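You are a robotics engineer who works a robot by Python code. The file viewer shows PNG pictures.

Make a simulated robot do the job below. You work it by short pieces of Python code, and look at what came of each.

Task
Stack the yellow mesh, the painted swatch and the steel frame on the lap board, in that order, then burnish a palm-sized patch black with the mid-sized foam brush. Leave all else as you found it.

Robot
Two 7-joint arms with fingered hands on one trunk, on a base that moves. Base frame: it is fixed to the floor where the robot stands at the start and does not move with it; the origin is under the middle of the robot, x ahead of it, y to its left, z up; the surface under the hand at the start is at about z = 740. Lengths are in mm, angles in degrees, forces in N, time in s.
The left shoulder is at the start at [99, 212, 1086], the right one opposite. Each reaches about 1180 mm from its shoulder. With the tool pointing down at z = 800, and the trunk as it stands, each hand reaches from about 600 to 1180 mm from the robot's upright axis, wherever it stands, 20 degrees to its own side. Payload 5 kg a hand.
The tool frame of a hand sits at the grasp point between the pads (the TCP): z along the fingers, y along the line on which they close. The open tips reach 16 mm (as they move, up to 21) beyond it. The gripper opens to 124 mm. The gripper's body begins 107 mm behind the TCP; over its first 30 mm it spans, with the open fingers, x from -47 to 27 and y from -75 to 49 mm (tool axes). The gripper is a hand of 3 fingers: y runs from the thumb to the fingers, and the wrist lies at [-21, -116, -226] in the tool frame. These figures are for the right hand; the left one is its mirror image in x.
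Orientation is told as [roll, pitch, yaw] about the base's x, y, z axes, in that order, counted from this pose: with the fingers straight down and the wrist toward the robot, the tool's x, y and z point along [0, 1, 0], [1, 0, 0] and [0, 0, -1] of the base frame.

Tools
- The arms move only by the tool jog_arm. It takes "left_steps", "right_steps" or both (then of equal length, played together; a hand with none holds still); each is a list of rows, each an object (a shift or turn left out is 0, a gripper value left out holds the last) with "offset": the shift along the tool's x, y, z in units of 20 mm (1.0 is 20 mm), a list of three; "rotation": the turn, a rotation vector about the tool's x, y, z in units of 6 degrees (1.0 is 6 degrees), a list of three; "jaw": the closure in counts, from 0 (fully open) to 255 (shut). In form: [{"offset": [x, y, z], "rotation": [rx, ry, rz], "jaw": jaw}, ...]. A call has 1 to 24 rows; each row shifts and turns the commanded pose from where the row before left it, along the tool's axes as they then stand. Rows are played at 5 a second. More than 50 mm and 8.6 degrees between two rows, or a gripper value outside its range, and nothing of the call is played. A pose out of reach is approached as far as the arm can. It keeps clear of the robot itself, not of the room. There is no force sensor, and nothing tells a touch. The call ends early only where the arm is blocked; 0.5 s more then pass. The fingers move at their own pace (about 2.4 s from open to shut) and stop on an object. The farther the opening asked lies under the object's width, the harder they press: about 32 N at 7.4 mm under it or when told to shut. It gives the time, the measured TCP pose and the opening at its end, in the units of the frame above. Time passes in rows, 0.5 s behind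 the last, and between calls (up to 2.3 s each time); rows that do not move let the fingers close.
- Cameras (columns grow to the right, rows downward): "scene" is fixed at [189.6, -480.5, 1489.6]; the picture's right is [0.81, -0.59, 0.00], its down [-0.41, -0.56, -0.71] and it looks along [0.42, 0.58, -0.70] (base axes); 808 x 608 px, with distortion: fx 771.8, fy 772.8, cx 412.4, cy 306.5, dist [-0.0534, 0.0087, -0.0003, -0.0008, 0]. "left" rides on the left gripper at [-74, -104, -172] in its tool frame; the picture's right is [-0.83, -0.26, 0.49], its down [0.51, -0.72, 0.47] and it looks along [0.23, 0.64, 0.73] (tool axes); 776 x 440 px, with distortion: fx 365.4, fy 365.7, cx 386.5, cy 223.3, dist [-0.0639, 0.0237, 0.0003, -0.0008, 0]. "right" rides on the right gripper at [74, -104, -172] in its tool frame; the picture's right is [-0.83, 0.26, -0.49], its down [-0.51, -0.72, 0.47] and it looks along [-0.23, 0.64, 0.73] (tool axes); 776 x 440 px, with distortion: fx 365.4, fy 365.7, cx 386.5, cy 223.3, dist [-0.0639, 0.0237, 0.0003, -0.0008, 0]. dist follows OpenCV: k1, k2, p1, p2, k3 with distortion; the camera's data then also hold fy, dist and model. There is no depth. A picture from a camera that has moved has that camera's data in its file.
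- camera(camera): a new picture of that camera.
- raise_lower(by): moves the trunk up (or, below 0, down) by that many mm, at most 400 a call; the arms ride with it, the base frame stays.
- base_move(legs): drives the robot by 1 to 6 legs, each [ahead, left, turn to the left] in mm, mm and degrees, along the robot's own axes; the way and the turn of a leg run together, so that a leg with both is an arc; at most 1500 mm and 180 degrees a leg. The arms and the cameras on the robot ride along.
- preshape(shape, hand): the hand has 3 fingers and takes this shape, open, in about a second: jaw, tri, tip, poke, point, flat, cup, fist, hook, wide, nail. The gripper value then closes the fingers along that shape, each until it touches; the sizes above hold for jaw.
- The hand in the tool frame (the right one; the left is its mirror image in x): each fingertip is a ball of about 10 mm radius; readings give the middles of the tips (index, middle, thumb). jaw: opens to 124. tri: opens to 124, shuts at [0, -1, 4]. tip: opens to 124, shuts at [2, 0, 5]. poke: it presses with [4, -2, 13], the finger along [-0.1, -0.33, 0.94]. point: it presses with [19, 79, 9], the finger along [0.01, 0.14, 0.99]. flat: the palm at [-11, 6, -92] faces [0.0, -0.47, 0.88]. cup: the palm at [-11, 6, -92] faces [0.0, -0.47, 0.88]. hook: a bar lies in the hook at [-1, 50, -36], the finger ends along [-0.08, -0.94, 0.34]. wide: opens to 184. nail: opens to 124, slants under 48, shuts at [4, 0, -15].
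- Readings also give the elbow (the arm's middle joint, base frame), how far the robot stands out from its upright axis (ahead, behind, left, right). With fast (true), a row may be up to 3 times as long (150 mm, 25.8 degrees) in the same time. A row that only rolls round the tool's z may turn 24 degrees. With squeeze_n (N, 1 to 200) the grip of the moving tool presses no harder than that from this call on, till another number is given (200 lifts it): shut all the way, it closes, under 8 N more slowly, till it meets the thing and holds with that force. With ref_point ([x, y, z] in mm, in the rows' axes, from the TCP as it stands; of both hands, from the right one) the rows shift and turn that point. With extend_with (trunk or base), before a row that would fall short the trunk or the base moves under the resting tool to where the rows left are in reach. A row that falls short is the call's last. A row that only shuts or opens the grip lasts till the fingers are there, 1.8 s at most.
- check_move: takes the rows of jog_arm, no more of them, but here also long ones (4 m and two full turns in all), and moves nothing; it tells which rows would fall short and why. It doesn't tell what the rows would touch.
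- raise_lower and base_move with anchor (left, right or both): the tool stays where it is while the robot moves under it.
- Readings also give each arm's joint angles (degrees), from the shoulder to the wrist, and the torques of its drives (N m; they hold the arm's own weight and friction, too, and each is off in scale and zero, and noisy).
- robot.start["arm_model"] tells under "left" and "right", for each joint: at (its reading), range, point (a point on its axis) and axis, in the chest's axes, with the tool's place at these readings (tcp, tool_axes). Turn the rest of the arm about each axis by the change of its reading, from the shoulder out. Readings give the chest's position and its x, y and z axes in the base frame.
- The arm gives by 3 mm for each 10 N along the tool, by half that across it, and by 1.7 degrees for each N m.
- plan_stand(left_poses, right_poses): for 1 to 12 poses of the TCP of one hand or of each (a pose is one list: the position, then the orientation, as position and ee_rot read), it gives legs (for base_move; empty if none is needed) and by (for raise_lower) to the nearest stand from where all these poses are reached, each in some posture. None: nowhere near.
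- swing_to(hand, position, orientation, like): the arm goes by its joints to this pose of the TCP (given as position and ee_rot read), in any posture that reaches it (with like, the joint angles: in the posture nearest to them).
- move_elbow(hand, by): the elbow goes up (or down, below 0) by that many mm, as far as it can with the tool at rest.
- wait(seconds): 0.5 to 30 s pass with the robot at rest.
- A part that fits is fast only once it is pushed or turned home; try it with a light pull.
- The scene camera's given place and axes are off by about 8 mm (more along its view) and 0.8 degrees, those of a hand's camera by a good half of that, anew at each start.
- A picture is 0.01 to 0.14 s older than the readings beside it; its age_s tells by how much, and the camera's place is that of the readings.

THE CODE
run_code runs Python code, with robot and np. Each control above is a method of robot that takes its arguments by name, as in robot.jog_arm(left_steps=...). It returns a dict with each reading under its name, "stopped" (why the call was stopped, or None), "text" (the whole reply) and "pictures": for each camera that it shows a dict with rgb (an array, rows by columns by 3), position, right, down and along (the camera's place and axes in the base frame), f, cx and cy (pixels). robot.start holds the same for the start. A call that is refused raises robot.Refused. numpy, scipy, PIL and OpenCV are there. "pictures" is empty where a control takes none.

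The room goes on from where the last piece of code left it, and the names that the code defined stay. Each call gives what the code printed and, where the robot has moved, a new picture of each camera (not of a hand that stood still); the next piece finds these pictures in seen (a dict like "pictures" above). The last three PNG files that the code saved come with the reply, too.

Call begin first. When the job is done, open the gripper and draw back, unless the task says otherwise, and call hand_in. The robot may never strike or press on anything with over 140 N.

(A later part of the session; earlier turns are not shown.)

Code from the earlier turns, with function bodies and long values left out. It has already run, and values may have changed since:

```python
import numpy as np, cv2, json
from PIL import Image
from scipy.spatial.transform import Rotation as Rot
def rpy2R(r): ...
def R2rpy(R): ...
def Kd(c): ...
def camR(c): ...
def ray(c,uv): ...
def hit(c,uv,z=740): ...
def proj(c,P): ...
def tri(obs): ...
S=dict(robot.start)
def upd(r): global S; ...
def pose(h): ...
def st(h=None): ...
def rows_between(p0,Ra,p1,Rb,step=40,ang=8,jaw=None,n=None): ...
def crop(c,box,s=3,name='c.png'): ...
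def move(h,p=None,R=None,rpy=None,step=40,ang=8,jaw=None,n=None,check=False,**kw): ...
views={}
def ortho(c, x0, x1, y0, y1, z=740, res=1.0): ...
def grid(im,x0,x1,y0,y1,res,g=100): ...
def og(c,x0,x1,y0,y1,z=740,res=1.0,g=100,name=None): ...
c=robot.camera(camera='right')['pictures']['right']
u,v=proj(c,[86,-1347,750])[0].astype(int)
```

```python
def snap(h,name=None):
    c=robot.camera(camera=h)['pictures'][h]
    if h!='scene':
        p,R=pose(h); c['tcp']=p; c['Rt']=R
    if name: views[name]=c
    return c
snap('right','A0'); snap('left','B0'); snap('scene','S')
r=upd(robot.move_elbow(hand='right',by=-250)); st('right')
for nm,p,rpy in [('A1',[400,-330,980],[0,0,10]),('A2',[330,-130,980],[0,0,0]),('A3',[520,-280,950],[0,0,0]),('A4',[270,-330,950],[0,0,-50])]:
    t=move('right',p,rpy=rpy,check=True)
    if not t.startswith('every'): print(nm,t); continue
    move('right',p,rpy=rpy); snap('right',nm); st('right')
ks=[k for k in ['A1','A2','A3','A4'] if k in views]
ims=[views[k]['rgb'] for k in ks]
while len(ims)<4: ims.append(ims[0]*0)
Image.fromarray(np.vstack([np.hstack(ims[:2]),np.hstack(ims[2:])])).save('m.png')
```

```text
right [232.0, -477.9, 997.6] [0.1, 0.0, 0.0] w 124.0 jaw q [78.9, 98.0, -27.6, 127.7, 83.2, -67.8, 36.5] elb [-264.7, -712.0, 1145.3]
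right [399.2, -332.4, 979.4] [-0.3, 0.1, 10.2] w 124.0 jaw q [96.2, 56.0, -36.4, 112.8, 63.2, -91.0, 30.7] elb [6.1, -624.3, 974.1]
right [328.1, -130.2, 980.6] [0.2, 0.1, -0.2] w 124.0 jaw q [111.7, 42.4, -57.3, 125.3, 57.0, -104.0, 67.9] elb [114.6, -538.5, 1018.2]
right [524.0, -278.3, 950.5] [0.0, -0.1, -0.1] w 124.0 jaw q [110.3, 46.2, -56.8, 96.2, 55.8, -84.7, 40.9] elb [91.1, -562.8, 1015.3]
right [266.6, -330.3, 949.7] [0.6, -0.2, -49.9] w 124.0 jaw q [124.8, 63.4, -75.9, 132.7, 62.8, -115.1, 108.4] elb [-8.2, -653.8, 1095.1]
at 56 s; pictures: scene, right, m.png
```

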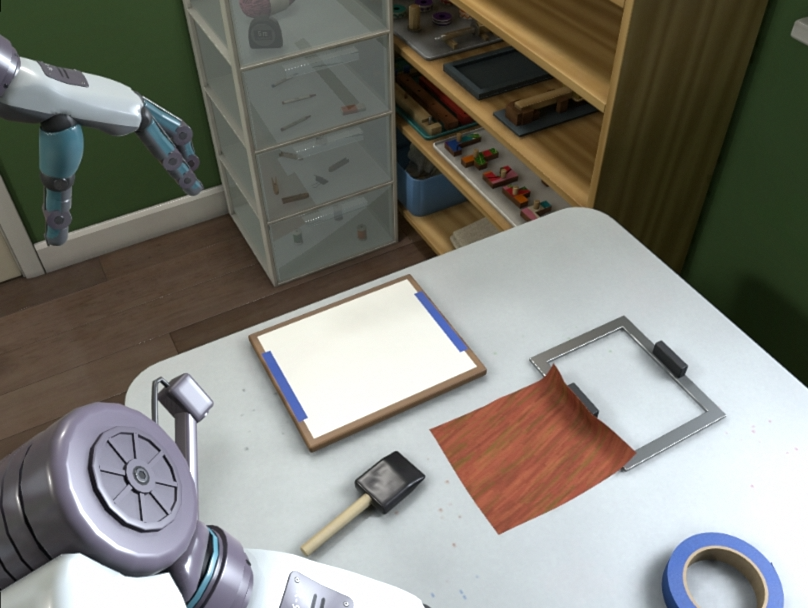

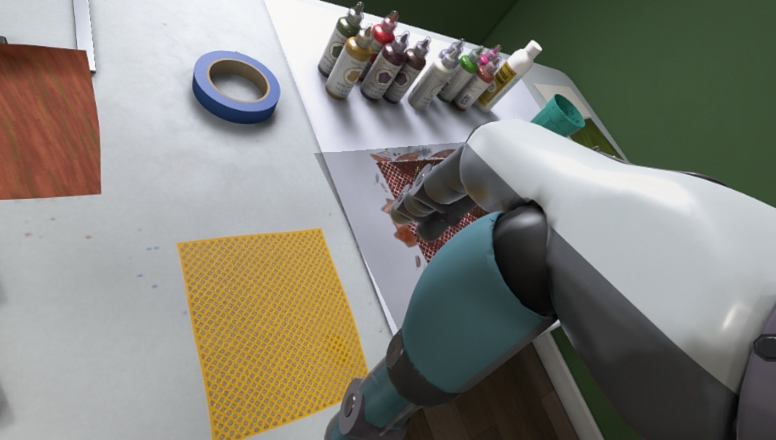

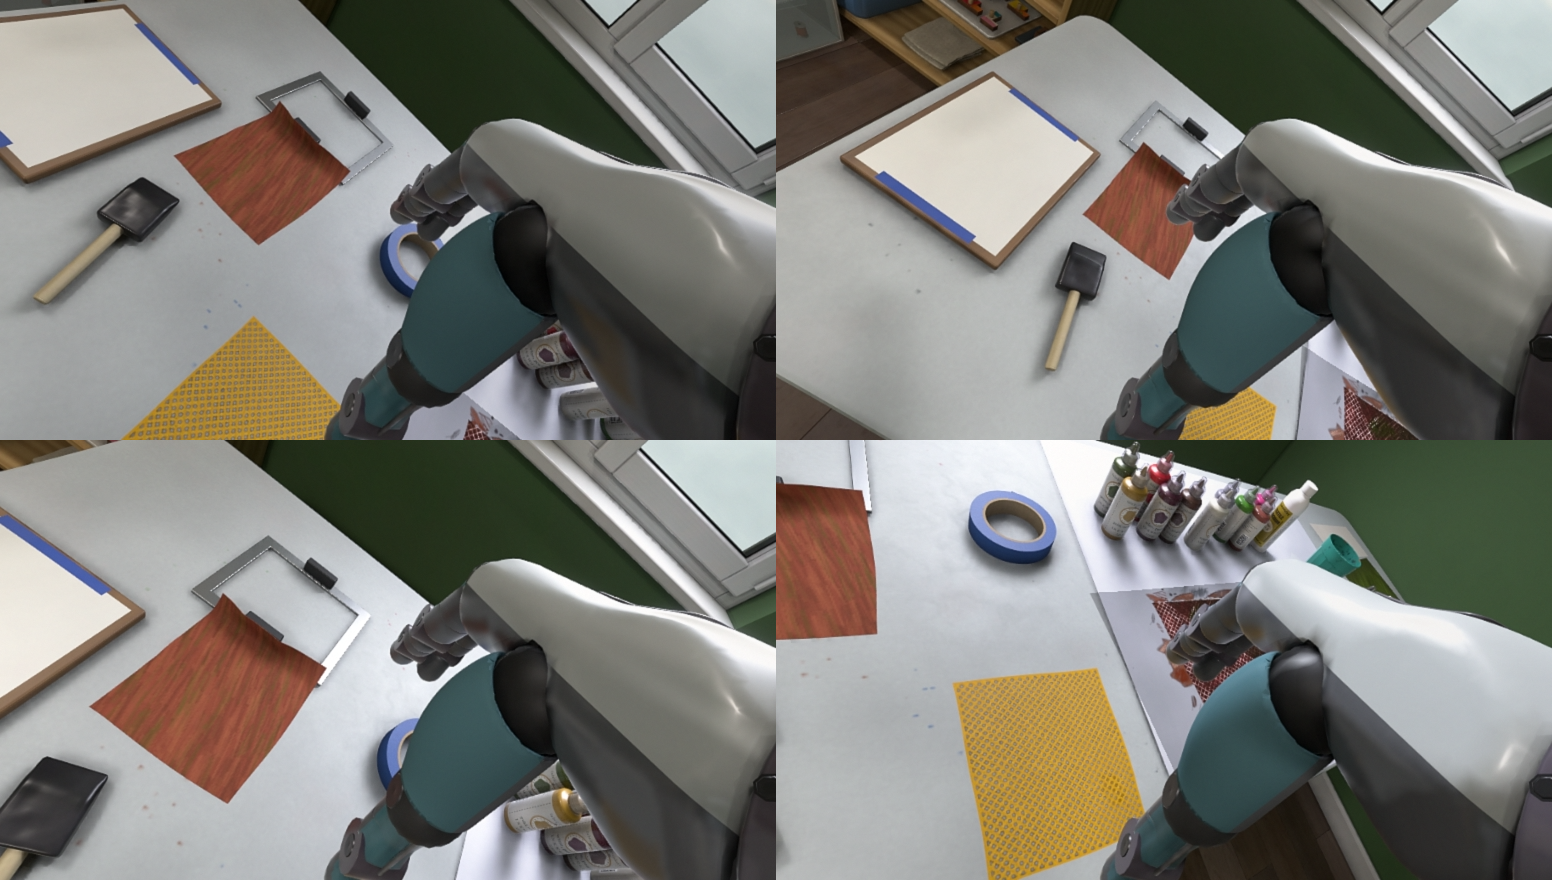

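```python
obs={
'sw_nl':{'S':(430,430),'A0':(115,47),'A1':(174,156),'A2':(307,214),'A3':(90,267),'B0':(616,140)},
'sw_nr':{'S':(499,534),'A0':(203,114),'A1':(259,244),'A2':(394,279),'A3':(228,363),'A4':(101,193),'B0':(755,78)},
'sw_fl':{'S':(554,364),'A0':(208,5),'A1':(281,101),'A2':(367,142),'A3':(223,154),'B0':(556,55)},
'sw_fr':{'S':(636,452),'A0':(278,61),'A1':(350,171),'A3':(326,228),'A4':(86,51)},
'm_fl':{'A0':(205,164),'A1':(254,316),'A4':(177,243)},
'm_fr':{'A0':(302,240),'A2':(500,403),'A4':(321,228)},
'm_nl':{'A0':(64,271)},
'm_nr':{'A0':(201,367)},
'f_nl':{'S':(530,359),'A1':(256,97),'A2':(343,139),'A3':(192,150),'B0':(540,79)},
'f_fl':{'S':(624,316),'A1':(321,71),'A2':(380,100),'A3':(269,95),'B0':(505,35)},
'f_fr':{'S':(725,414),'A0':(318,45),'A1':(393,144),'A3':(370,177)},
'p_nl':{'S':(257,337),'A2':(78,156),'B0':(476,290)},
'p_nr':{'S':(314,438),'A1':(28,167),'A2':(219,254),'B0':(634,230)},
'p_fr':{'S':(476,367),'A1':(208,99),'A2':(316,153),'A3':(131,171),'B0':(548,108)},
'p_fl':{'S':(407,279),'A1':(120,9),'A2':(217,77),'B0':(435,164)},
}
def refine(c,uv,w=4):
    g=cv2.cvtColor(c['rgb'],cv2.COLOR_RGB2GRAY).astype(np.float32)
    p=np.array([[uv]],np.float32)
    q=cv2.cornerSubPix(g,p.copy(),(w,w),(-1,-1),(3,30,0.01))[0,0]
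    return q
tiles=[]
for n,d in obs.items():
    for k,uv in d.items():
        c=views[k]; u,v=uv
        im=cv2.copyMakeBorder(c['rgb'],20,20,20,20,0)[v+20-10:v+20+11,u+20-10:u+20+11]
        im=cv2.resize(im,None,fx=8,fy=8,interpolation=cv2.INTER_CUBIC)
        cv2.drawMarker(im,(84,84),(0,255,0),0,10,1)
        cv2.putText(im,n+' '+k,(2,12),0,0.45,(255,0,255),1)
        tiles.append(im)
while len(tiles)%9: tiles.append(tiles[0]*0)
Image.fromarray(np.vstack([np.hstack(tiles[i:i+9]) for i in range(0,len(tiles),9)])).save('m.png')
```

```text
at 56 s; pictures: m.png
```

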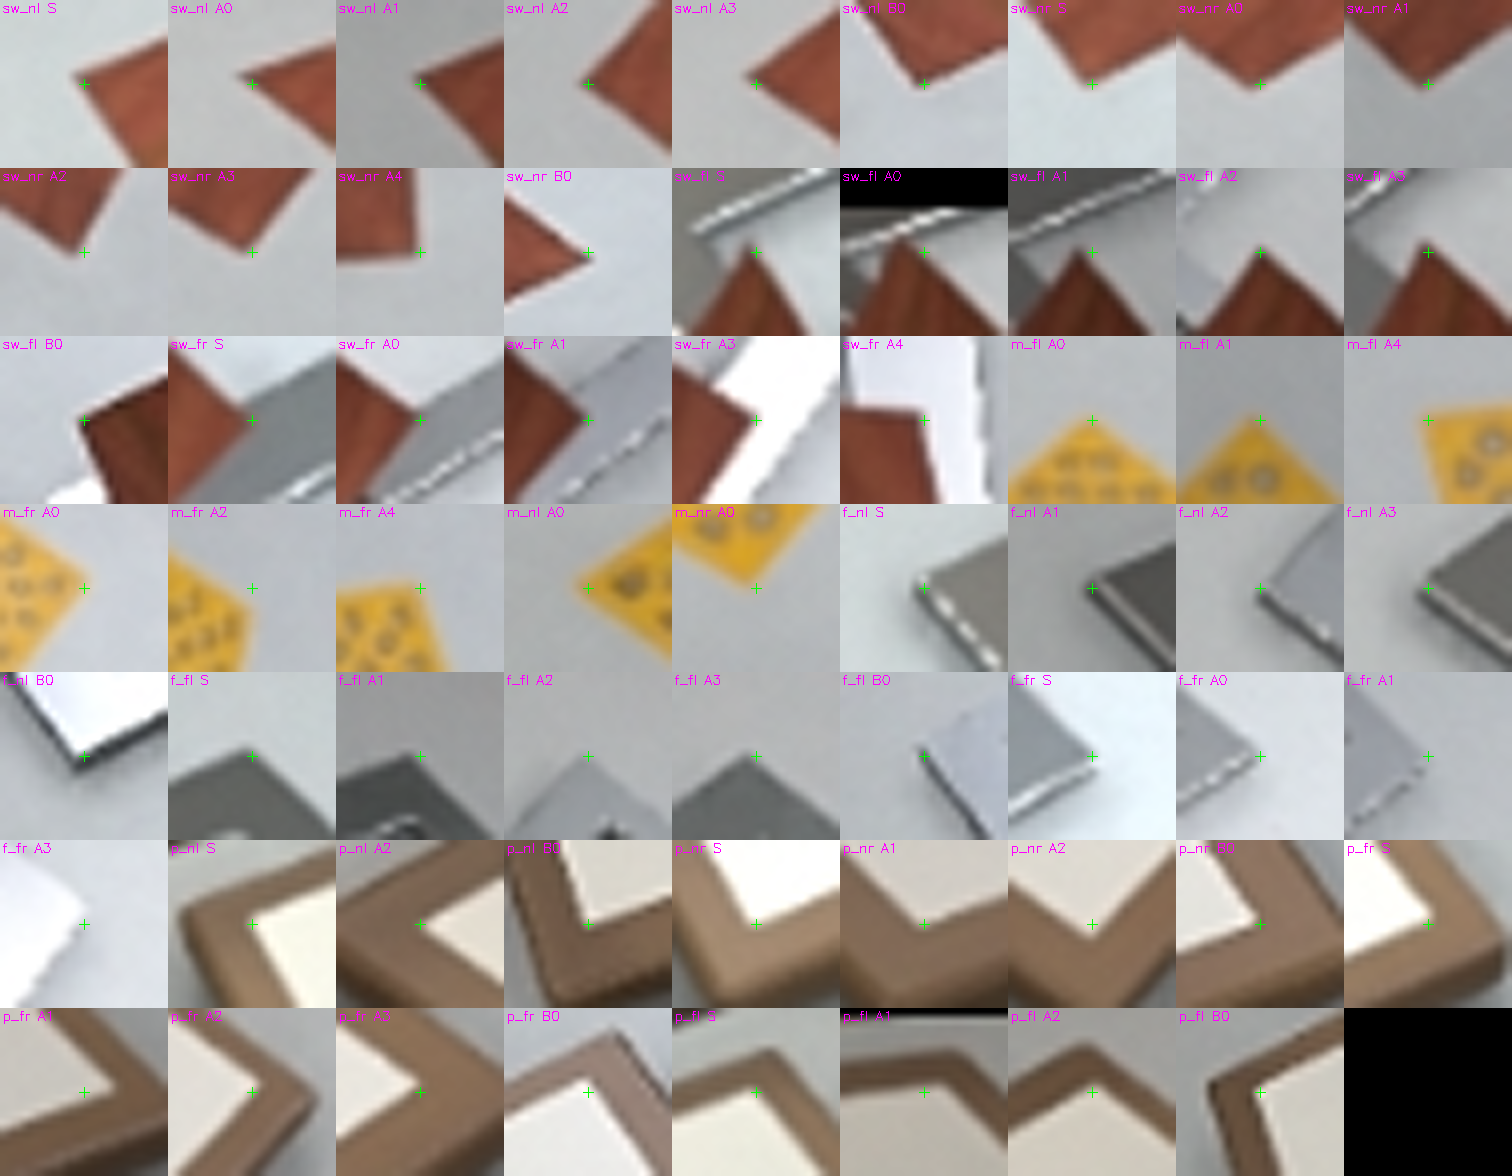

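```python
off={'sw_nl':[(-10,-9),(-14,-8),(-4,-5),(-3,0),(-8,-8),(0,6)],'sw_nr':[(-4,3),(0,8),(0,10),(-10,6),(-5,3),(-2,7),(6,7)],
'sw_fl':[(0,-10),(-19,-19),(-13,-7),(1,-6),(-3,-16),(-7,0)],'sw_fr':[(2,0),(2,-2),(0,-4),(0,-4),(0,-9)],
'm_fl':[(-2,-4),(-5,-6),(-7,-4)],'m_fr':[(6,-8),(2,22),(-1,-9)],'m_nl':[(-12,-4)],'m_nr':[(-8,3)],
'f_nl':[(-4,-8),(3,-6),(-3,3),(-5,-2),(-6,0)],'f_fl':[(-3,-10),(-8,-4),(-5,0),(0,-2),(-2,-8)],'f_fr':[(6,6),(0,-3),(3,6),(5,-14)],
'p_nl':[(-3,-7),(1,2),(3,2)],'p_nr':[(-4,1),(-2,3),(0,14),(-2,-4)],'p_fr':[(2,-7),(32,-2),(8,-8),(0,-10),(1,-16)],'p_fl':[(3,1),(20,-8),(-2,-8),(-7,2)]}
O={n:{k:np.array(uv)+np.array(o)/8 for (k,uv),o in zip(d.items(),off[n])} for n,d in obs.items()}
from scipy.optimize import least_squares
def adj(c,x):
    d=dict(c); Rc=camR(c)
    d['position']=np.array(c['position'])+Rc@x[:3]
    Rn=Rc@Rot.from_rotvec(np.radians(x[3:6])).as_matrix()
    d['right'],d['down'],d['along']=Rn[:,0],Rn[:,1],Rn[:,2]
    return d
def which(k): return {'S':0,'A':1,'B':2}[k[0]]
def bundle(O,extra=None):
    names=[n for n in O if len(O[n])>1]
    vk=sorted({k for n in names for k in O[n] if k[0]!='S'})
    P0=[tri([(views[k],uv) for k,uv in O[n].items()])[0] for n in names]
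    x0=np.r_[np.zeros(18),np.zeros(6*len(vk)),np.ravel(P0)]
    def unpack(x): return x[:18].reshape(3,6),x[18:18+6*len(vk)].reshape(-1,6),x[18+6*len(vk):].reshape(-1,3)
    def res(x):
        C,V,P=unpack(x); r=[]
        cams={k:adj(adj(views[k],C[which(k)]),V[vk.index(k)]) if k in vk else adj(views[k],C[0]) for n in names for k in O[n]}
        for n,p in zip(names,P):
            for k,uv in O[n].items(): r+=list((proj(cams[k],p)[0]-uv)/0.5)
        r+=list(C[0]/[6,6,10,.6,.6,.6])+list(C[1]/[3,3,4,.35,.35,.35])+list(C[2]/[3,3,4,.35,.35,.35])
        r+=list((V/[.7,.7,.7,.1,.1,.1]).ravel())
        if extra: r+=list(extra(dict(zip(names,P))))
        return np.array(r)
    s=least_squares(res,x0)
    C,V,P=unpack(s.x)
    cov=np.linalg.inv(s.jac.T@s.jac); sd=np.sqrt(np.diag(cov))
    print('cost',2*s.cost,len(s.fun)-len(x0))
    with np.printoptions(precision=2): print(C); print(sd[:18].reshape(3,6))
    for n,p,e in zip(names,P,unpack(sd)[2]): print(n,p,e)
    return C,dict(zip(names,P))
CAL,PT=bundle(O)
```

```text
cost 58.57963573224422 81
[[ 3.72  7.02 -6.53 -0.81  0.41  0.37]
 [ 2.84 -2.63 -7.67 -0.   -0.02 -0.14]
 [ 1.52 -0.75 10.91 -0.07 -0.51  0.05]]
[[3.38 3.64 3.   0.22 0.22 0.17]
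 [1.7  1.7  2.24 0.17 0.16 0.15]
 [2.23 2.05 2.46 0.23 0.22 0.19]]
sw_nl [524.8 -72.6 744.2] [1.6 1.4 3.3]
sw_nr [ 501.1 -224.3  743.7] [1.5 1.4 3.2]
sw_fl [699.  -99.  766.7] [2.2 1.7 3.6]
sw_fr [ 683.9 -248.5  761.5] [2.2 1.6 3.5]
m_fl [ 429.  -273.4  744.7] [1.5 1.4 3.4]
m_fr [ 403.  -436.1  745.4] [1.6 1.6 3.3]
f_nl [693.  -64.7 747.4] [2.2 1.7 3.7]
f_fl [846.7 -85.5 748.4] [3.1 2.  4.1]
f_fr [ 819.3 -273.7  748.9] [3.1 1.9 4. ]
p_nl [430.4 168.4 756.7] [1.9 2.1 4.1]
p_nr [405.6 -10.9 757.3] [1.4 1.4 3.2]
p_fr [624.1 -40.6 758.1] [1.9 1.6 3.5]
p_fl [651.1 140.2 755.5] [2.4 2.1 3.9]
at 56 s; pictures: none, as the robot has not moved
```

```python
def cal(c,h): return adj(c,CAL[{'scene':0,'right':1,'left':2}[h]])
def shot(h,name=None):
    c=cal(snap(h),h)
    if name: V[name]=c
    return c
V={k:adj(views[k],CAL[which(k)]) for k in ['S','A0','A1','A2','A3','A4','B0']}
print(hit(V['A0'],[(62.5,270.5),(200,367.4),(204.8,163.5),(302.7,239)],744))
print('edge',hit(V['A0'],[(0,292),(100,352),(222,424)],743))
og(V['A0'],120,520,-520,-160,z=744,res=0.4,g=50,name='a.png')
r=move('right',[150,-420,950],rpy=[0,-20,0])
print(move('right',[100,-440,830],rpy=[0,-50,0],check=True))
```

```text
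[[ 231.9 -242.1  744. ]
 [ 205.1 -405.1  744. ]
 [ 429.7 -272.2  744. ]
 [ 402.9 -435.1  744. ]]
edge [[ 193.3 -217.6  743. ]
 [ 181.5 -318.   743. ]
 [ 166.7 -451.8  743. ]]
right hand would fall short: row 1, 2, 3, 4, 5, 6, 7 (row 1: joint 4 at its end (1 is at the shoulder); short by 28.0 mm and 7.0 degrees; the last pose is in reach with the trunk moved by 50.0 mm; with extend_with the robot looks for a place from which the rows are in reach)
right fingertips at the last pose, as now bent (base frame): [[149.0, -430.0, 881.0], [150.0, -455.0, 881.0], [55.0, -440.0, 773.0]]
at 58 s; pictures: scene, right, a.png
```

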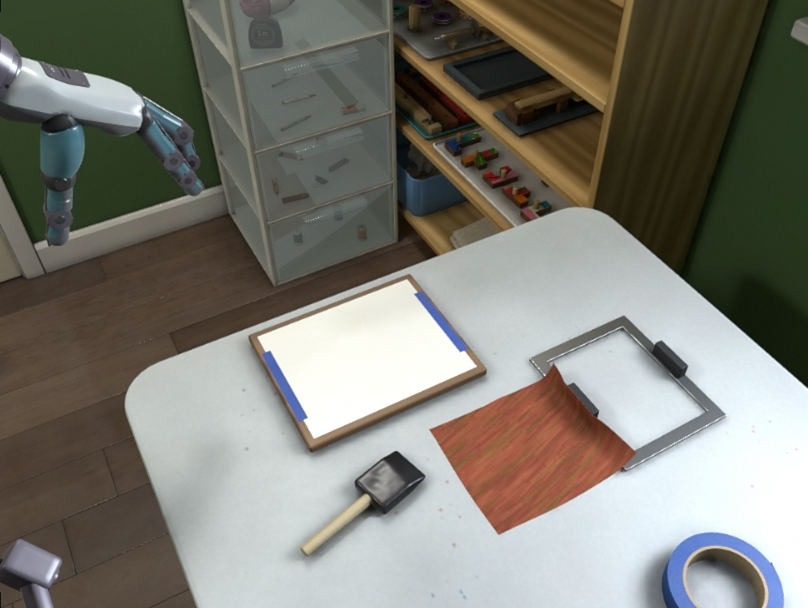

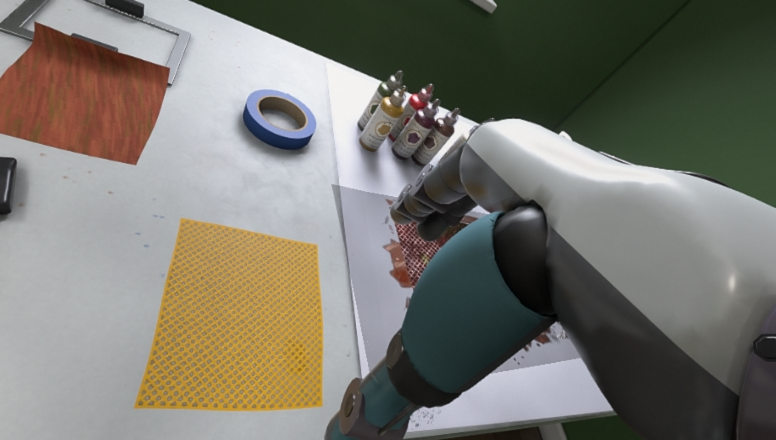

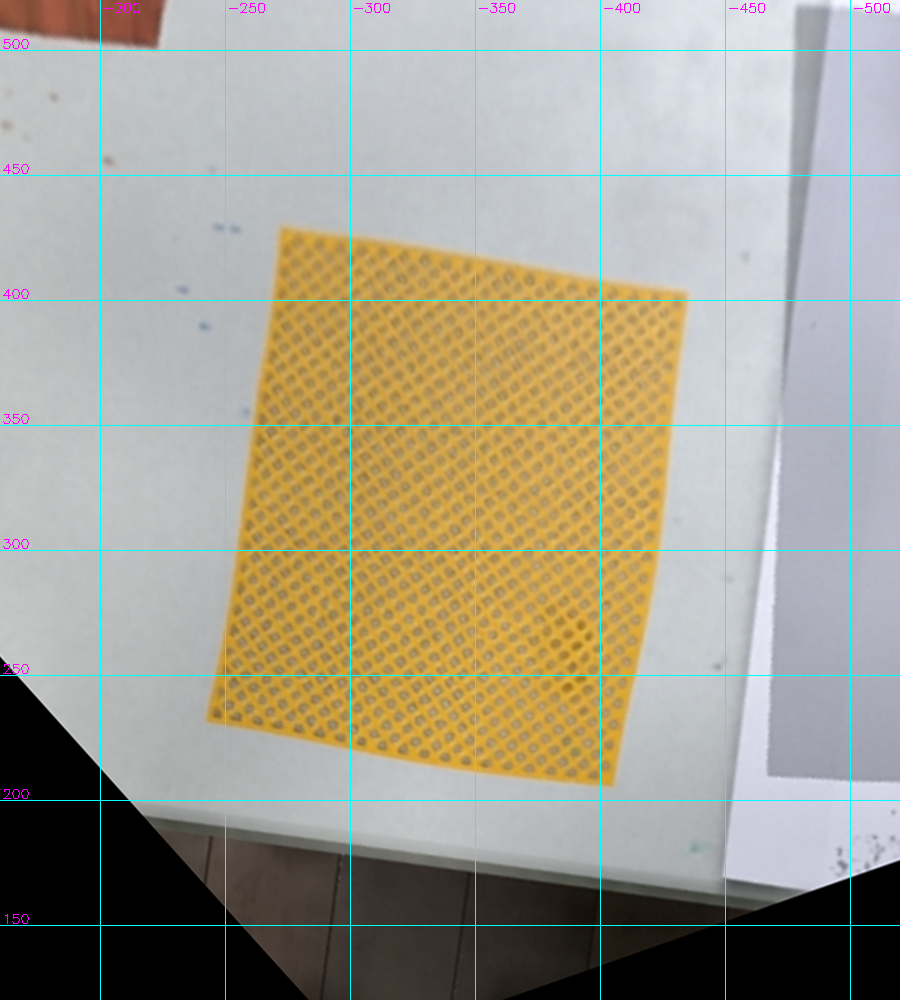

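```python
st('right')
r=move('right',[330,-330,900],rpy=[0,0,-8]); st('right')
def jaw(h,j,**kw):
    return upd(robot.jog_arm(**{h+'_steps':[{'jaw':j}]},**kw))
TIP={}
for shape in ['tip','tri','jaw']:
    upd(robot.preshape(shape=shape,hand='right')); TIP[shape]=[]
    print(shape)
    for j in [0,50,100,130,160,190,220,255]:
        jaw('right',j); TIP[shape].append((j,S['right_width'],np.array(S['right_fingertips'])))
        print(j,S['right_width'],S['right_fingertips'])
```

```text
right [223.3, -367.3, 954.1] [2.1, -7.4, -31.0] w 124.0 jaw q [123.1, 78.5, -74.1, 144.0, 55.4, -99.0, 90.5] elb [-123.7, -700.0, 1091.7]
right [328.6, -329.5, 898.9] [-0.1, 0.4, -7.6] w 124.0 jaw q [118.9, 70.5, -77.3, 126.7, 59.0, -80.0, 64.6] elb [-62.8, -678.6, 1073.7]
tip
0 124.1 [[0.7, 71.3, 2.7], [-12.1, -3.9, -57.3], [-0.3, -73.7, 1.9]]
50 97.7 [[0.1, 58.7, 4.9], [-12.1, -3.9, -57.3], [-0.5, -60.8, 3.2]]
100 74.2 [[0.0, 46.0, 4.7], [-12.1, -3.9, -57.3], [0.2, -48.4, 4.4]]
130 59.2 [[-0.4, 38.4, 5.1], [-12.1, -3.9, -57.3], [-0.1, -41.7, 4.4]]
160 47.6 [[0.7, 31.8, 4.8], [-12.1, -3.9, -57.3], [0.4, -34.0, 3.2]]
190 29.7 [[2.3, 24.5, 5.4], [-12.6, -3.4, -55.7], [-0.3, -25.8, 3.7]]
220 16.8 [[2.4, 12.9, 2.6], [-13.0, -3.6, -58.3], [0.7, -13.6, 1.3]]
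255 0.0 [[4.0, 7.2, 4.7], [-13.0, -3.8, -58.7], [-0.3, -7.2, 2.9]]
tri
0 122.3 [[11.7, 71.4, 3.4], [-12.6, 71.8, 4.8], [0.0, -72.3, 2.3]]
50 99.3 [[12.0, 58.8, 4.8], [-12.2, 60.3, 5.3], [-0.1, -59.6, 4.4]]
100 72.0 [[11.8, 45.8, 5.2], [-12.4, 45.9, 4.6], [-0.2, -45.0, 3.2]]
130 60.7 [[11.6, 39.7, 5.9], [-10.9, 40.0, 5.3], [0.2, -41.1, 2.8]]
160 44.7 [[13.3, 33.2, 4.9], [-12.8, 33.0, 5.7], [0.3, -32.5, 4.0]]
190 29.7 [[11.8, 22.2, 3.7], [-11.8, 22.0, 4.6], [0.8, -19.1, 2.0]]
220 16.7 [[11.5, 16.5, 4.0], [-12.4, 15.9, 4.1], [1.1, -15.3, 2.2]]
255 0.0 [[11.8, 4.5, 5.4], [-12.4, 5.9, 3.6], [0.2, -7.0, 2.8]]
jaw
0 116.6 [[7.7, 70.5, 4.2], [-15.3, 70.6, 5.9], [0.6, -73.9, 2.4]]
50 98.1 [[7.8, 59.3, 6.2], [-16.6, 59.8, 3.7], [-0.1, -60.1, 3.3]]
100 73.5 [[8.2, 46.5, 4.6], [-15.8, 48.4, 4.2], [0.2, -47.2, 3.2]]
130 60.5 [[8.4, 39.3, 4.7], [-14.7, 39.8, 5.1], [0.4, -41.5, 4.0]]
160 44.9 [[8.8, 31.5, 4.4], [-14.4, 32.6, 4.7], [0.2, -33.2, 3.4]]
190 34.4 [[8.1, 26.7, 4.8], [-15.2, 25.8, 5.1], [0.2, -27.7, 3.0]]
220 21.2 [[7.4, 18.5, 3.5], [-15.6, 17.1, 4.2], [0.8, -19.2, 3.3]]
255 0.1 [[8.0, 6.2, 5.5], [-14.9, 1.5, 2.9], [-1.1, -7.0, 1.9]]
at 90 s; pictures: scene, right
```

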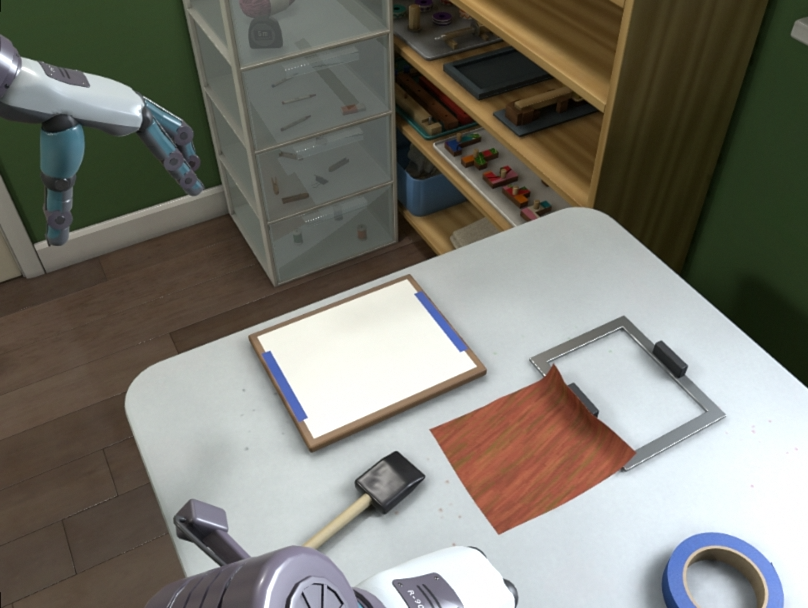

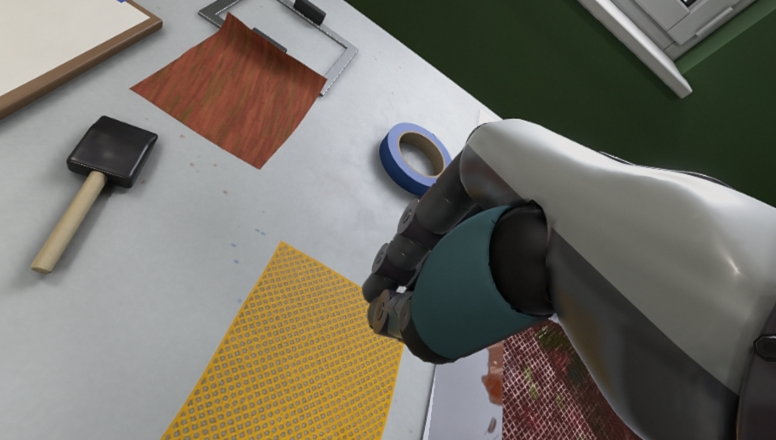

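```python
AM=robot.start['arm_model']
def fk(h,q=None):
    m=AM[h]; q=np.array(S[h+'_joint angles'] if q is None else q,float)
    R=np.eye(3); t=np.zeros(3); ax=[];pt=[]
    for i in range(7):
        a=R@np.array(m['axis'][i]); p=R@np.array(m['point'][i])+t
        ax.append(a);pt.append(p)
        Ri=Rot.from_rotvec(a*np.radians(q[i]-m['at'][i])).as_matrix()
        R=Ri@R; t=Ri@(t-p)+p
    tcp=R@np.array(m['tcp'])+t
    C=np.array(S['chest axes']).T; c0=np.array(S['chest position'])
    return C@tcp+c0,[C@a for a in ax],[C@p+c0 for p in pt]
def Jv(h,ptool=(0,0,10)):
    tcp,ax,pt=fk(h); P=tcp+pose(h)[1]@np.array(ptool,float)
    return np.array([np.cross(a,P-p)/1000 for a,p in zip(ax,pt)])
def tq(h): return np.array(S[h+'_joint torques'],float)
def rel(h,d,n=1,jaw=None,rot=None,**kw):
    R=pose(h)[1]; rows=[]
    for i in range(n):
        row={'offset':(R.T@np.array(d,float)/n/20).tolist()}
        if rot is not None:
            rv=R.T@np.array(rot,float)/n; row['rotation']=(rv/6).tolist(); R=R@Rot.from_rotvec(np.radians(rv)).as_matrix()
        if jaw is not None: row['jaw']=jaw
        rows.append(row)
    return upd(robot.jog_arm(**{h+'_steps':rows},**kw))
print(fk('right')[0],S['right_position'])
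jaw('right',130)
yawm=-8.65; um=np.array([np.cos(np.radians(yawm)),np.sin(np.radians(yawm)),0])
pm=np.array([416.3,-353.7,0])-58*um
move('right',[pm[0],pm[1],800],rpy=[0,0,yawm]); 
move('right',[pm[0],pm[1],772],rpy=[0,0,yawm],step=10); st('right')
def probe(h,steps,dz=-1.5,ptool=(0,0,10),stopF=None):
    t0=tq(h); z0=S[h+'_position'][2]
    for i in range(steps):
        rel(h,[0,0,dz]); J=Jv(h,ptool); dt=tq(h)-t0
        w=1/np.array([.5,.5,.4,.3,.06,.06,.04])
        Fz=-(J[:,2]*w)@(dt*w)/((J[:,2]*w)@(J[:,2]*w))
        with np.printoptions(precision=2): print('cmd %.1f'%(z0+dz*(i+1)),S[h+'_position'],S[h+'_ee_rot'],'Fz %.1f'%Fz,dt,'tipz',[t[2] for t in S[h+'_fingertips']],S[h+'_width'])
        if stopF and Fz>stopF: break
probe('right',7)
```

```text
[ 330.6 -330.7  899.9] [328.6, -329.3, 898.6]
right [360.6, -345.3, 772.8] [0.1, -0.3, -9.0] w 56.9 jaw q [110.0, 69.2, -83.1, 121.6, 46.4, -69.7, 68.8] elb [-55.5, -674.7, 1035.5]
cmd 771.3 [359.9, -344.4, 771.0] [0.1, -0.3, -9.0] Fz -1.7 [ 0.11 -1.58  0.41 -0.24 -0.19  0.21  0.21] tipz [4.7, 5.0, 3.9] 56.9
cmd 769.8 [359.5, -344.3, 769.3] [0.1, -0.2, -9.0] Fz -0.4 [ 0.1  -1.32 -0.43  0.16  0.07  0.26  0.22] tipz [4.7, 5.0, 3.9] 56.9
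cmd 768.3 [359.3, -345.5, 767.3] [0.1, -0.3, -9.0] Fz -0.5 [ 0.47 -0.59  0.41  0.31  0.09  0.15  0.05] tipz [4.7, 5.0, 3.9] 56.9
cmd 766.8 [358.1, -344.2, 765.3] [0.1, -0.3, -9.0] Fz -0.8 [ 0.01 -1.46 -0.27 -0.19 -0.12  0.21  0.04] tipz [4.7, 5.0, 3.9] 56.9
cmd 765.3 [358.0, -345.8, 765.3] [0.1, -0.3, -9.0] Fz -0.5 [-0.48 -0.53 -0.76  0.25 -0.1   0.24  0.09] tipz [4.7, 5.0, 3.9] 56.9
cmd 763.8 [359.1, -346.2, 763.1] [0.1, -0.3, -9.0] Fz -0.6 [-1.18 -0.04 -0.46 -0.31 -0.09  0.28  0.22] tipz [4.7, 5.0, 3.9] 56.9
cmd 762.3 [357.9, -345.9, 763.1] [0.1, -0.3, -9.0] Fz -1.9 [ 0.18 -0.63  1.43 -0.71 -0.08  0.3   0.17] tipz [4.7, 5.0, 3.9] 56.9
at 97 s; pictures: scene, right
```

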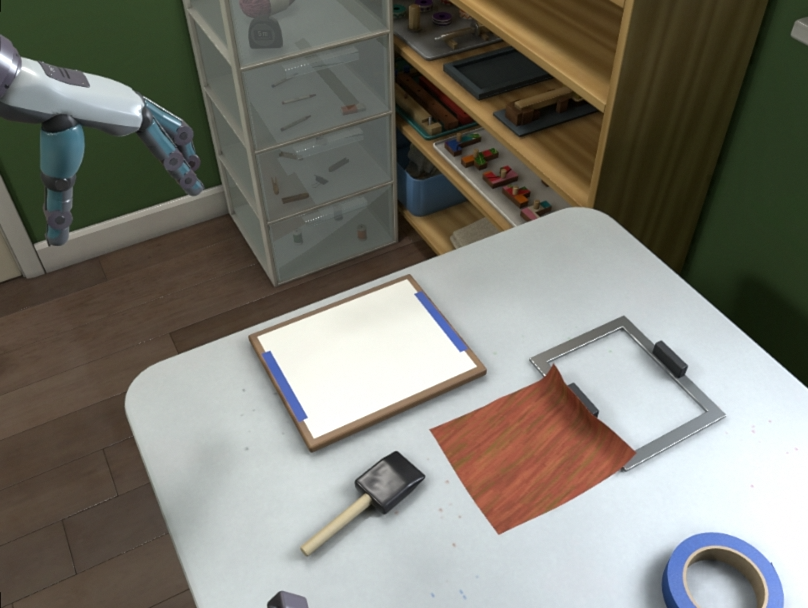

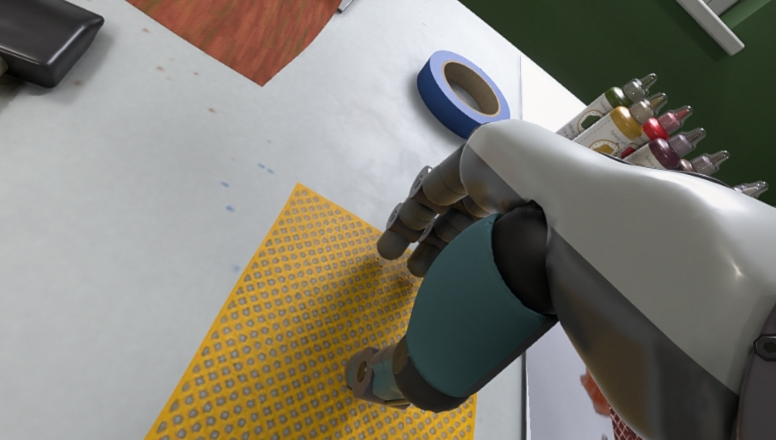

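```python
probe('right',10,dz=-1,stopF=5)
```

```text
cmd 762.1 [358.8, -344.9, 759.0] [0.1, -0.3, -9.0] Fz 2.0 [-1.05  0.28 -1.17  0.87  0.16 -0.19 -0.1 ] tipz [4.7, 5.0, 3.9] 56.9
cmd 761.1 [358.8, -344.9, 759.0] [0.1, -0.3, -9.0] Fz 1.3 [-0.36  0.61 -1.02  0.32  0.06 -0.18 -0.02] tipz [4.7, 5.0, 3.9] 56.9
cmd 760.1 [359.4, -344.7, 757.3] [0.1, -0.3, -9.0] Fz 0.8 [-1.48  0.27 -1.27  1.13 -0.14 -0.08 -0.07] tipz [4.7, 5.0, 3.9] 56.9
cmd 759.1 [359.0, -345.7, 756.9] [0.1, -0.3, -9.0] Fz 1.9 [-0.4  -0.12 -2.13  1.39  0.08 -0.18 -0.11] tipz [4.7, 5.0, 3.9] 56.9
cmd 758.1 [360.0, -343.4, 757.5] [0.1, -0.3, -9.0] Fz 0.6 [ 0.24  0.74 -0.99  0.71  0.01 -0.13  0.05] tipz [4.7, 4.5, 3.9] 60.6
cmd 757.1 [360.5, -343.8, 757.2] [0.1, -0.4, -9.1] Fz 4.4 [-2.63 -0.09 -3.05 -0.13  0.19 -0.44 -0.1 ] tipz [5.4, 4.5, 3.9] 61.1
cmd 756.1 [360.0, -343.4, 757.2] [0.1, -0.4, -9.1] Fz 5.6 [-2.88  0.1  -3.42  0.67  0.55 -0.36 -0.03] tipz [5.4, 4.5, 3.9] 61.6
at 101 s; pictures: scene, right
```

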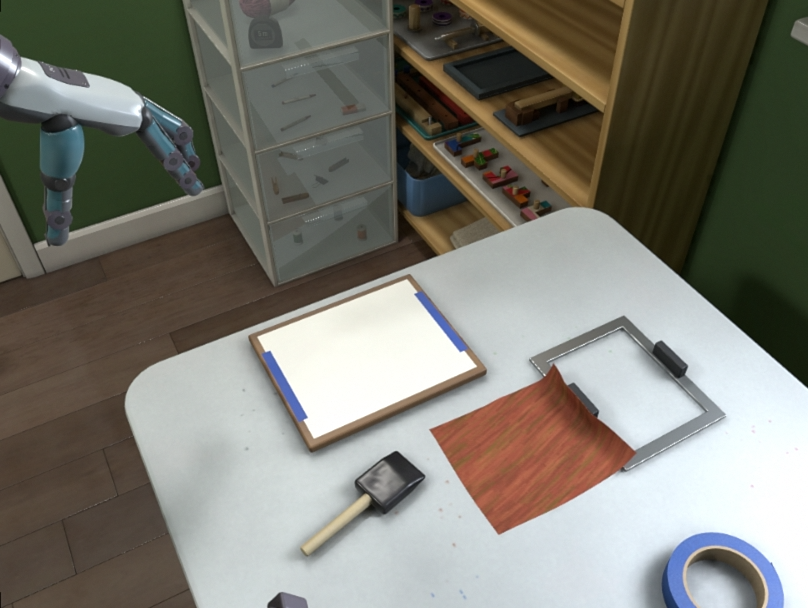

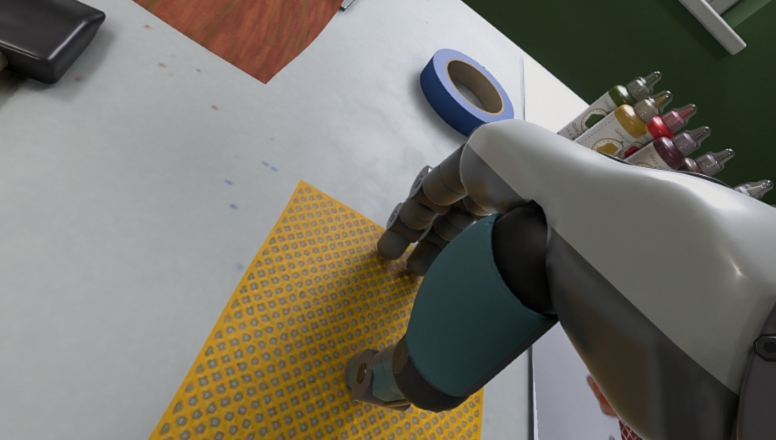

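```python
r=upd(robot.jog_arm(right_steps=[{'jaw':j} for j in (140,150,160,170,180,190)]))
print(S['right_position'],S['right_width'],S['right_fingertips'])
c=shot('right'); crop(c,(200,140,560,440),3,'a.png')
```

```text
[359.4, -343.7, 755.4] 18.5 [[7.7, 15.8, 2.6], [-15.3, 17.3, 4.7], [1.0, -12.4, 1.2]]
at 104 s; pictures: scene, right, a.png
```

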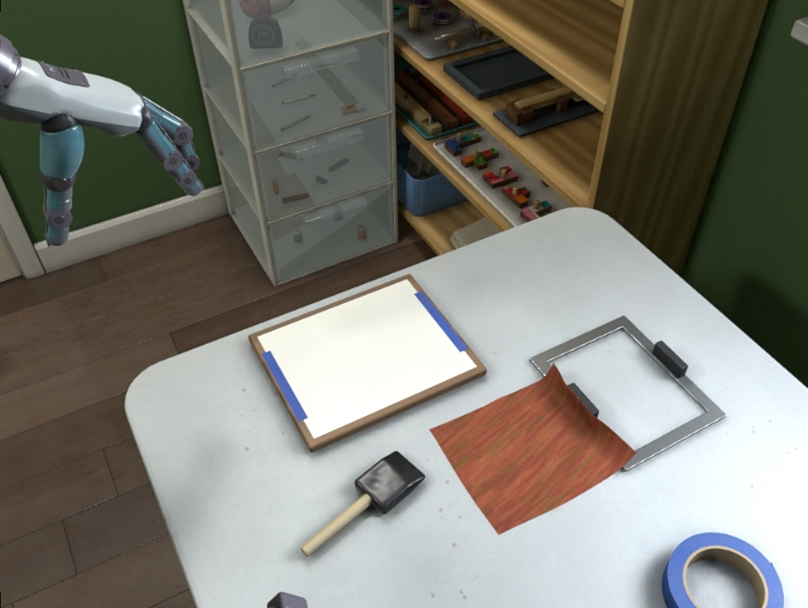

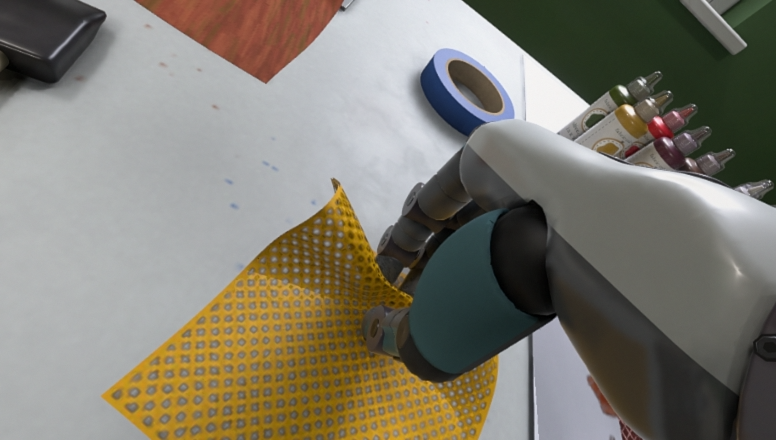

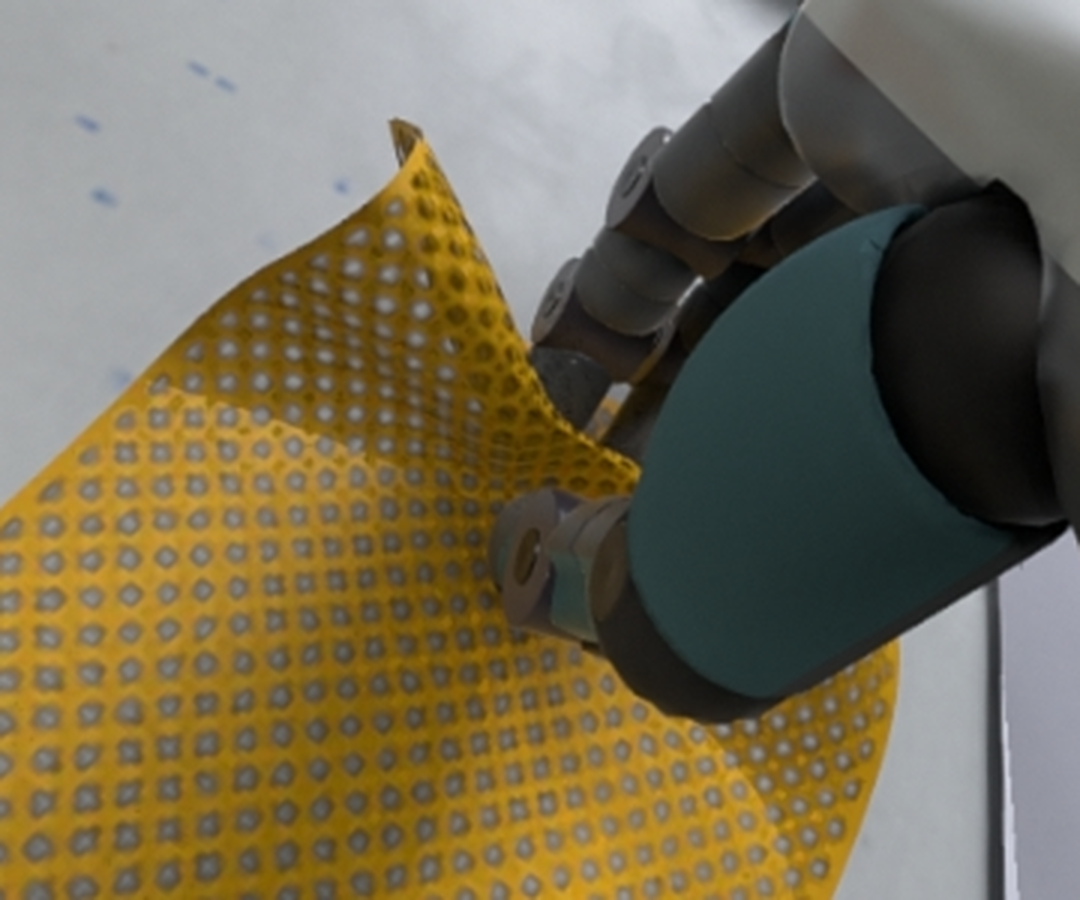

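```python
r=upd(robot.jog_arm(right_steps=[{'jaw':j} for j in (215,235,255,255)]))
jaw('right',255)
print(S['right_position'],S['right_width'],S['right_fingertips'])
rel('right',[0,0,30],n=5)
print(S['right_position'],S['right_width'],S['right_fingertips'])
c=shot('right'); crop(c,(200,140,560,440),3,'a.png')
```

```text
[359.3, -343.5, 757.4] 0.1 [[10.3, 8.9, 5.3], [-15.4, 4.6, 4.6], [0.7, -9.9, 2.9]]
[359.4, -344.5, 784.7] 0.1 [[8.6, 9.2, 4.9], [-14.4, 4.0, 5.2], [-0.2, -9.8, 4.4]]
at 107 s; pictures: scene, right, a.png
```

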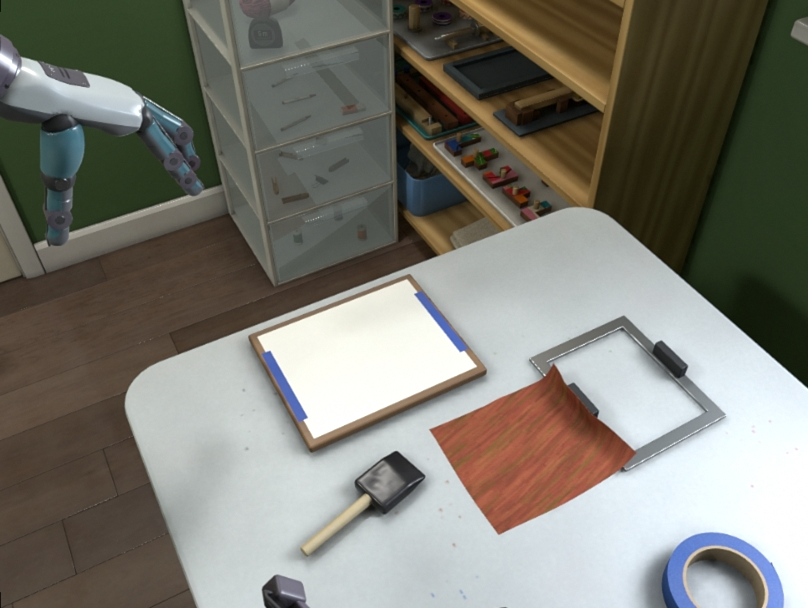

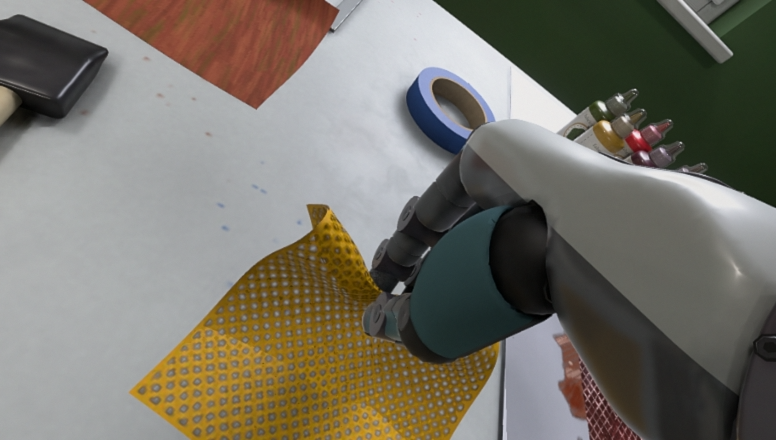

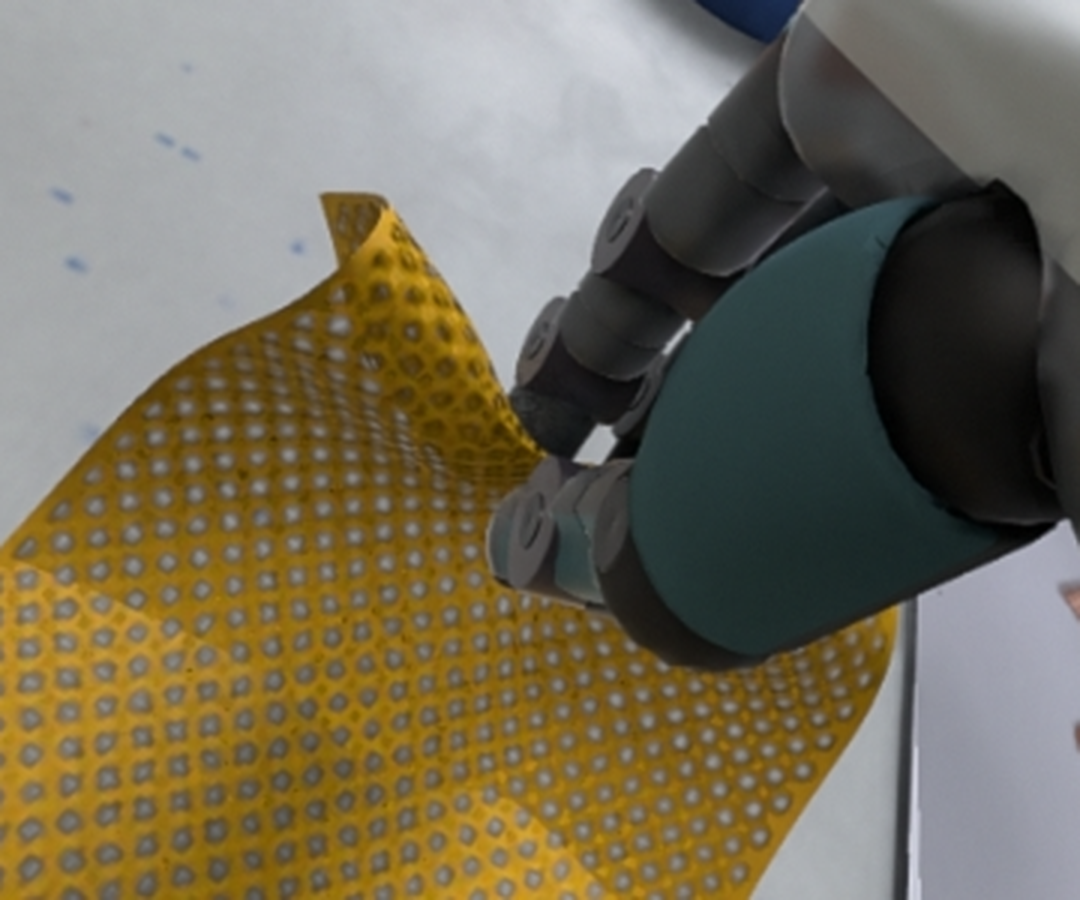

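```python
print(hit(V['S'],[(275,285),(398,241),(30,277),(228,213),(445,255)],0))
rel('right',[0,0,150],n=10)
t=move('left',[400,380,930],rpy=[0,0,-35],check=True); print(t)
if t.startswith('every'): move('left',[400,380,930],rpy=[0,0,-35])
st()
```

```text
[[ 818.2  990.9   -0. ]
 [1205.3  937.1   -0. ]
 [ 271.1 1443.3    0. ]
 [ 862.6 1361.9    0. ]
 [1277.9  804.3    0. ]]
every row is in reach
left fingertips at the last pose, as now bent (base frame): [[454.0, 331.0, 926.0], [469.0, 351.0, 925.0], [342.0, 421.0, 928.0]]
left [400.3, 379.1, 932.9] [-0.3, 0.0, -35.0] w 123.8 jaw q [98.5, 70.1, -46.6, 101.7, 89.3, -71.8, -7.6] elb [-68.5, 628.2, 1020.3]
right [359.8, -345.1, 934.9] [0.1, -0.3, -9.0] w 0.1 jaw q [122.1, 69.2, -75.3, 122.2, 61.9, -81.7, 61.5] elb [-52.3, -675.0, 1082.2]
at 112 s; pictures: scene, right, left
```

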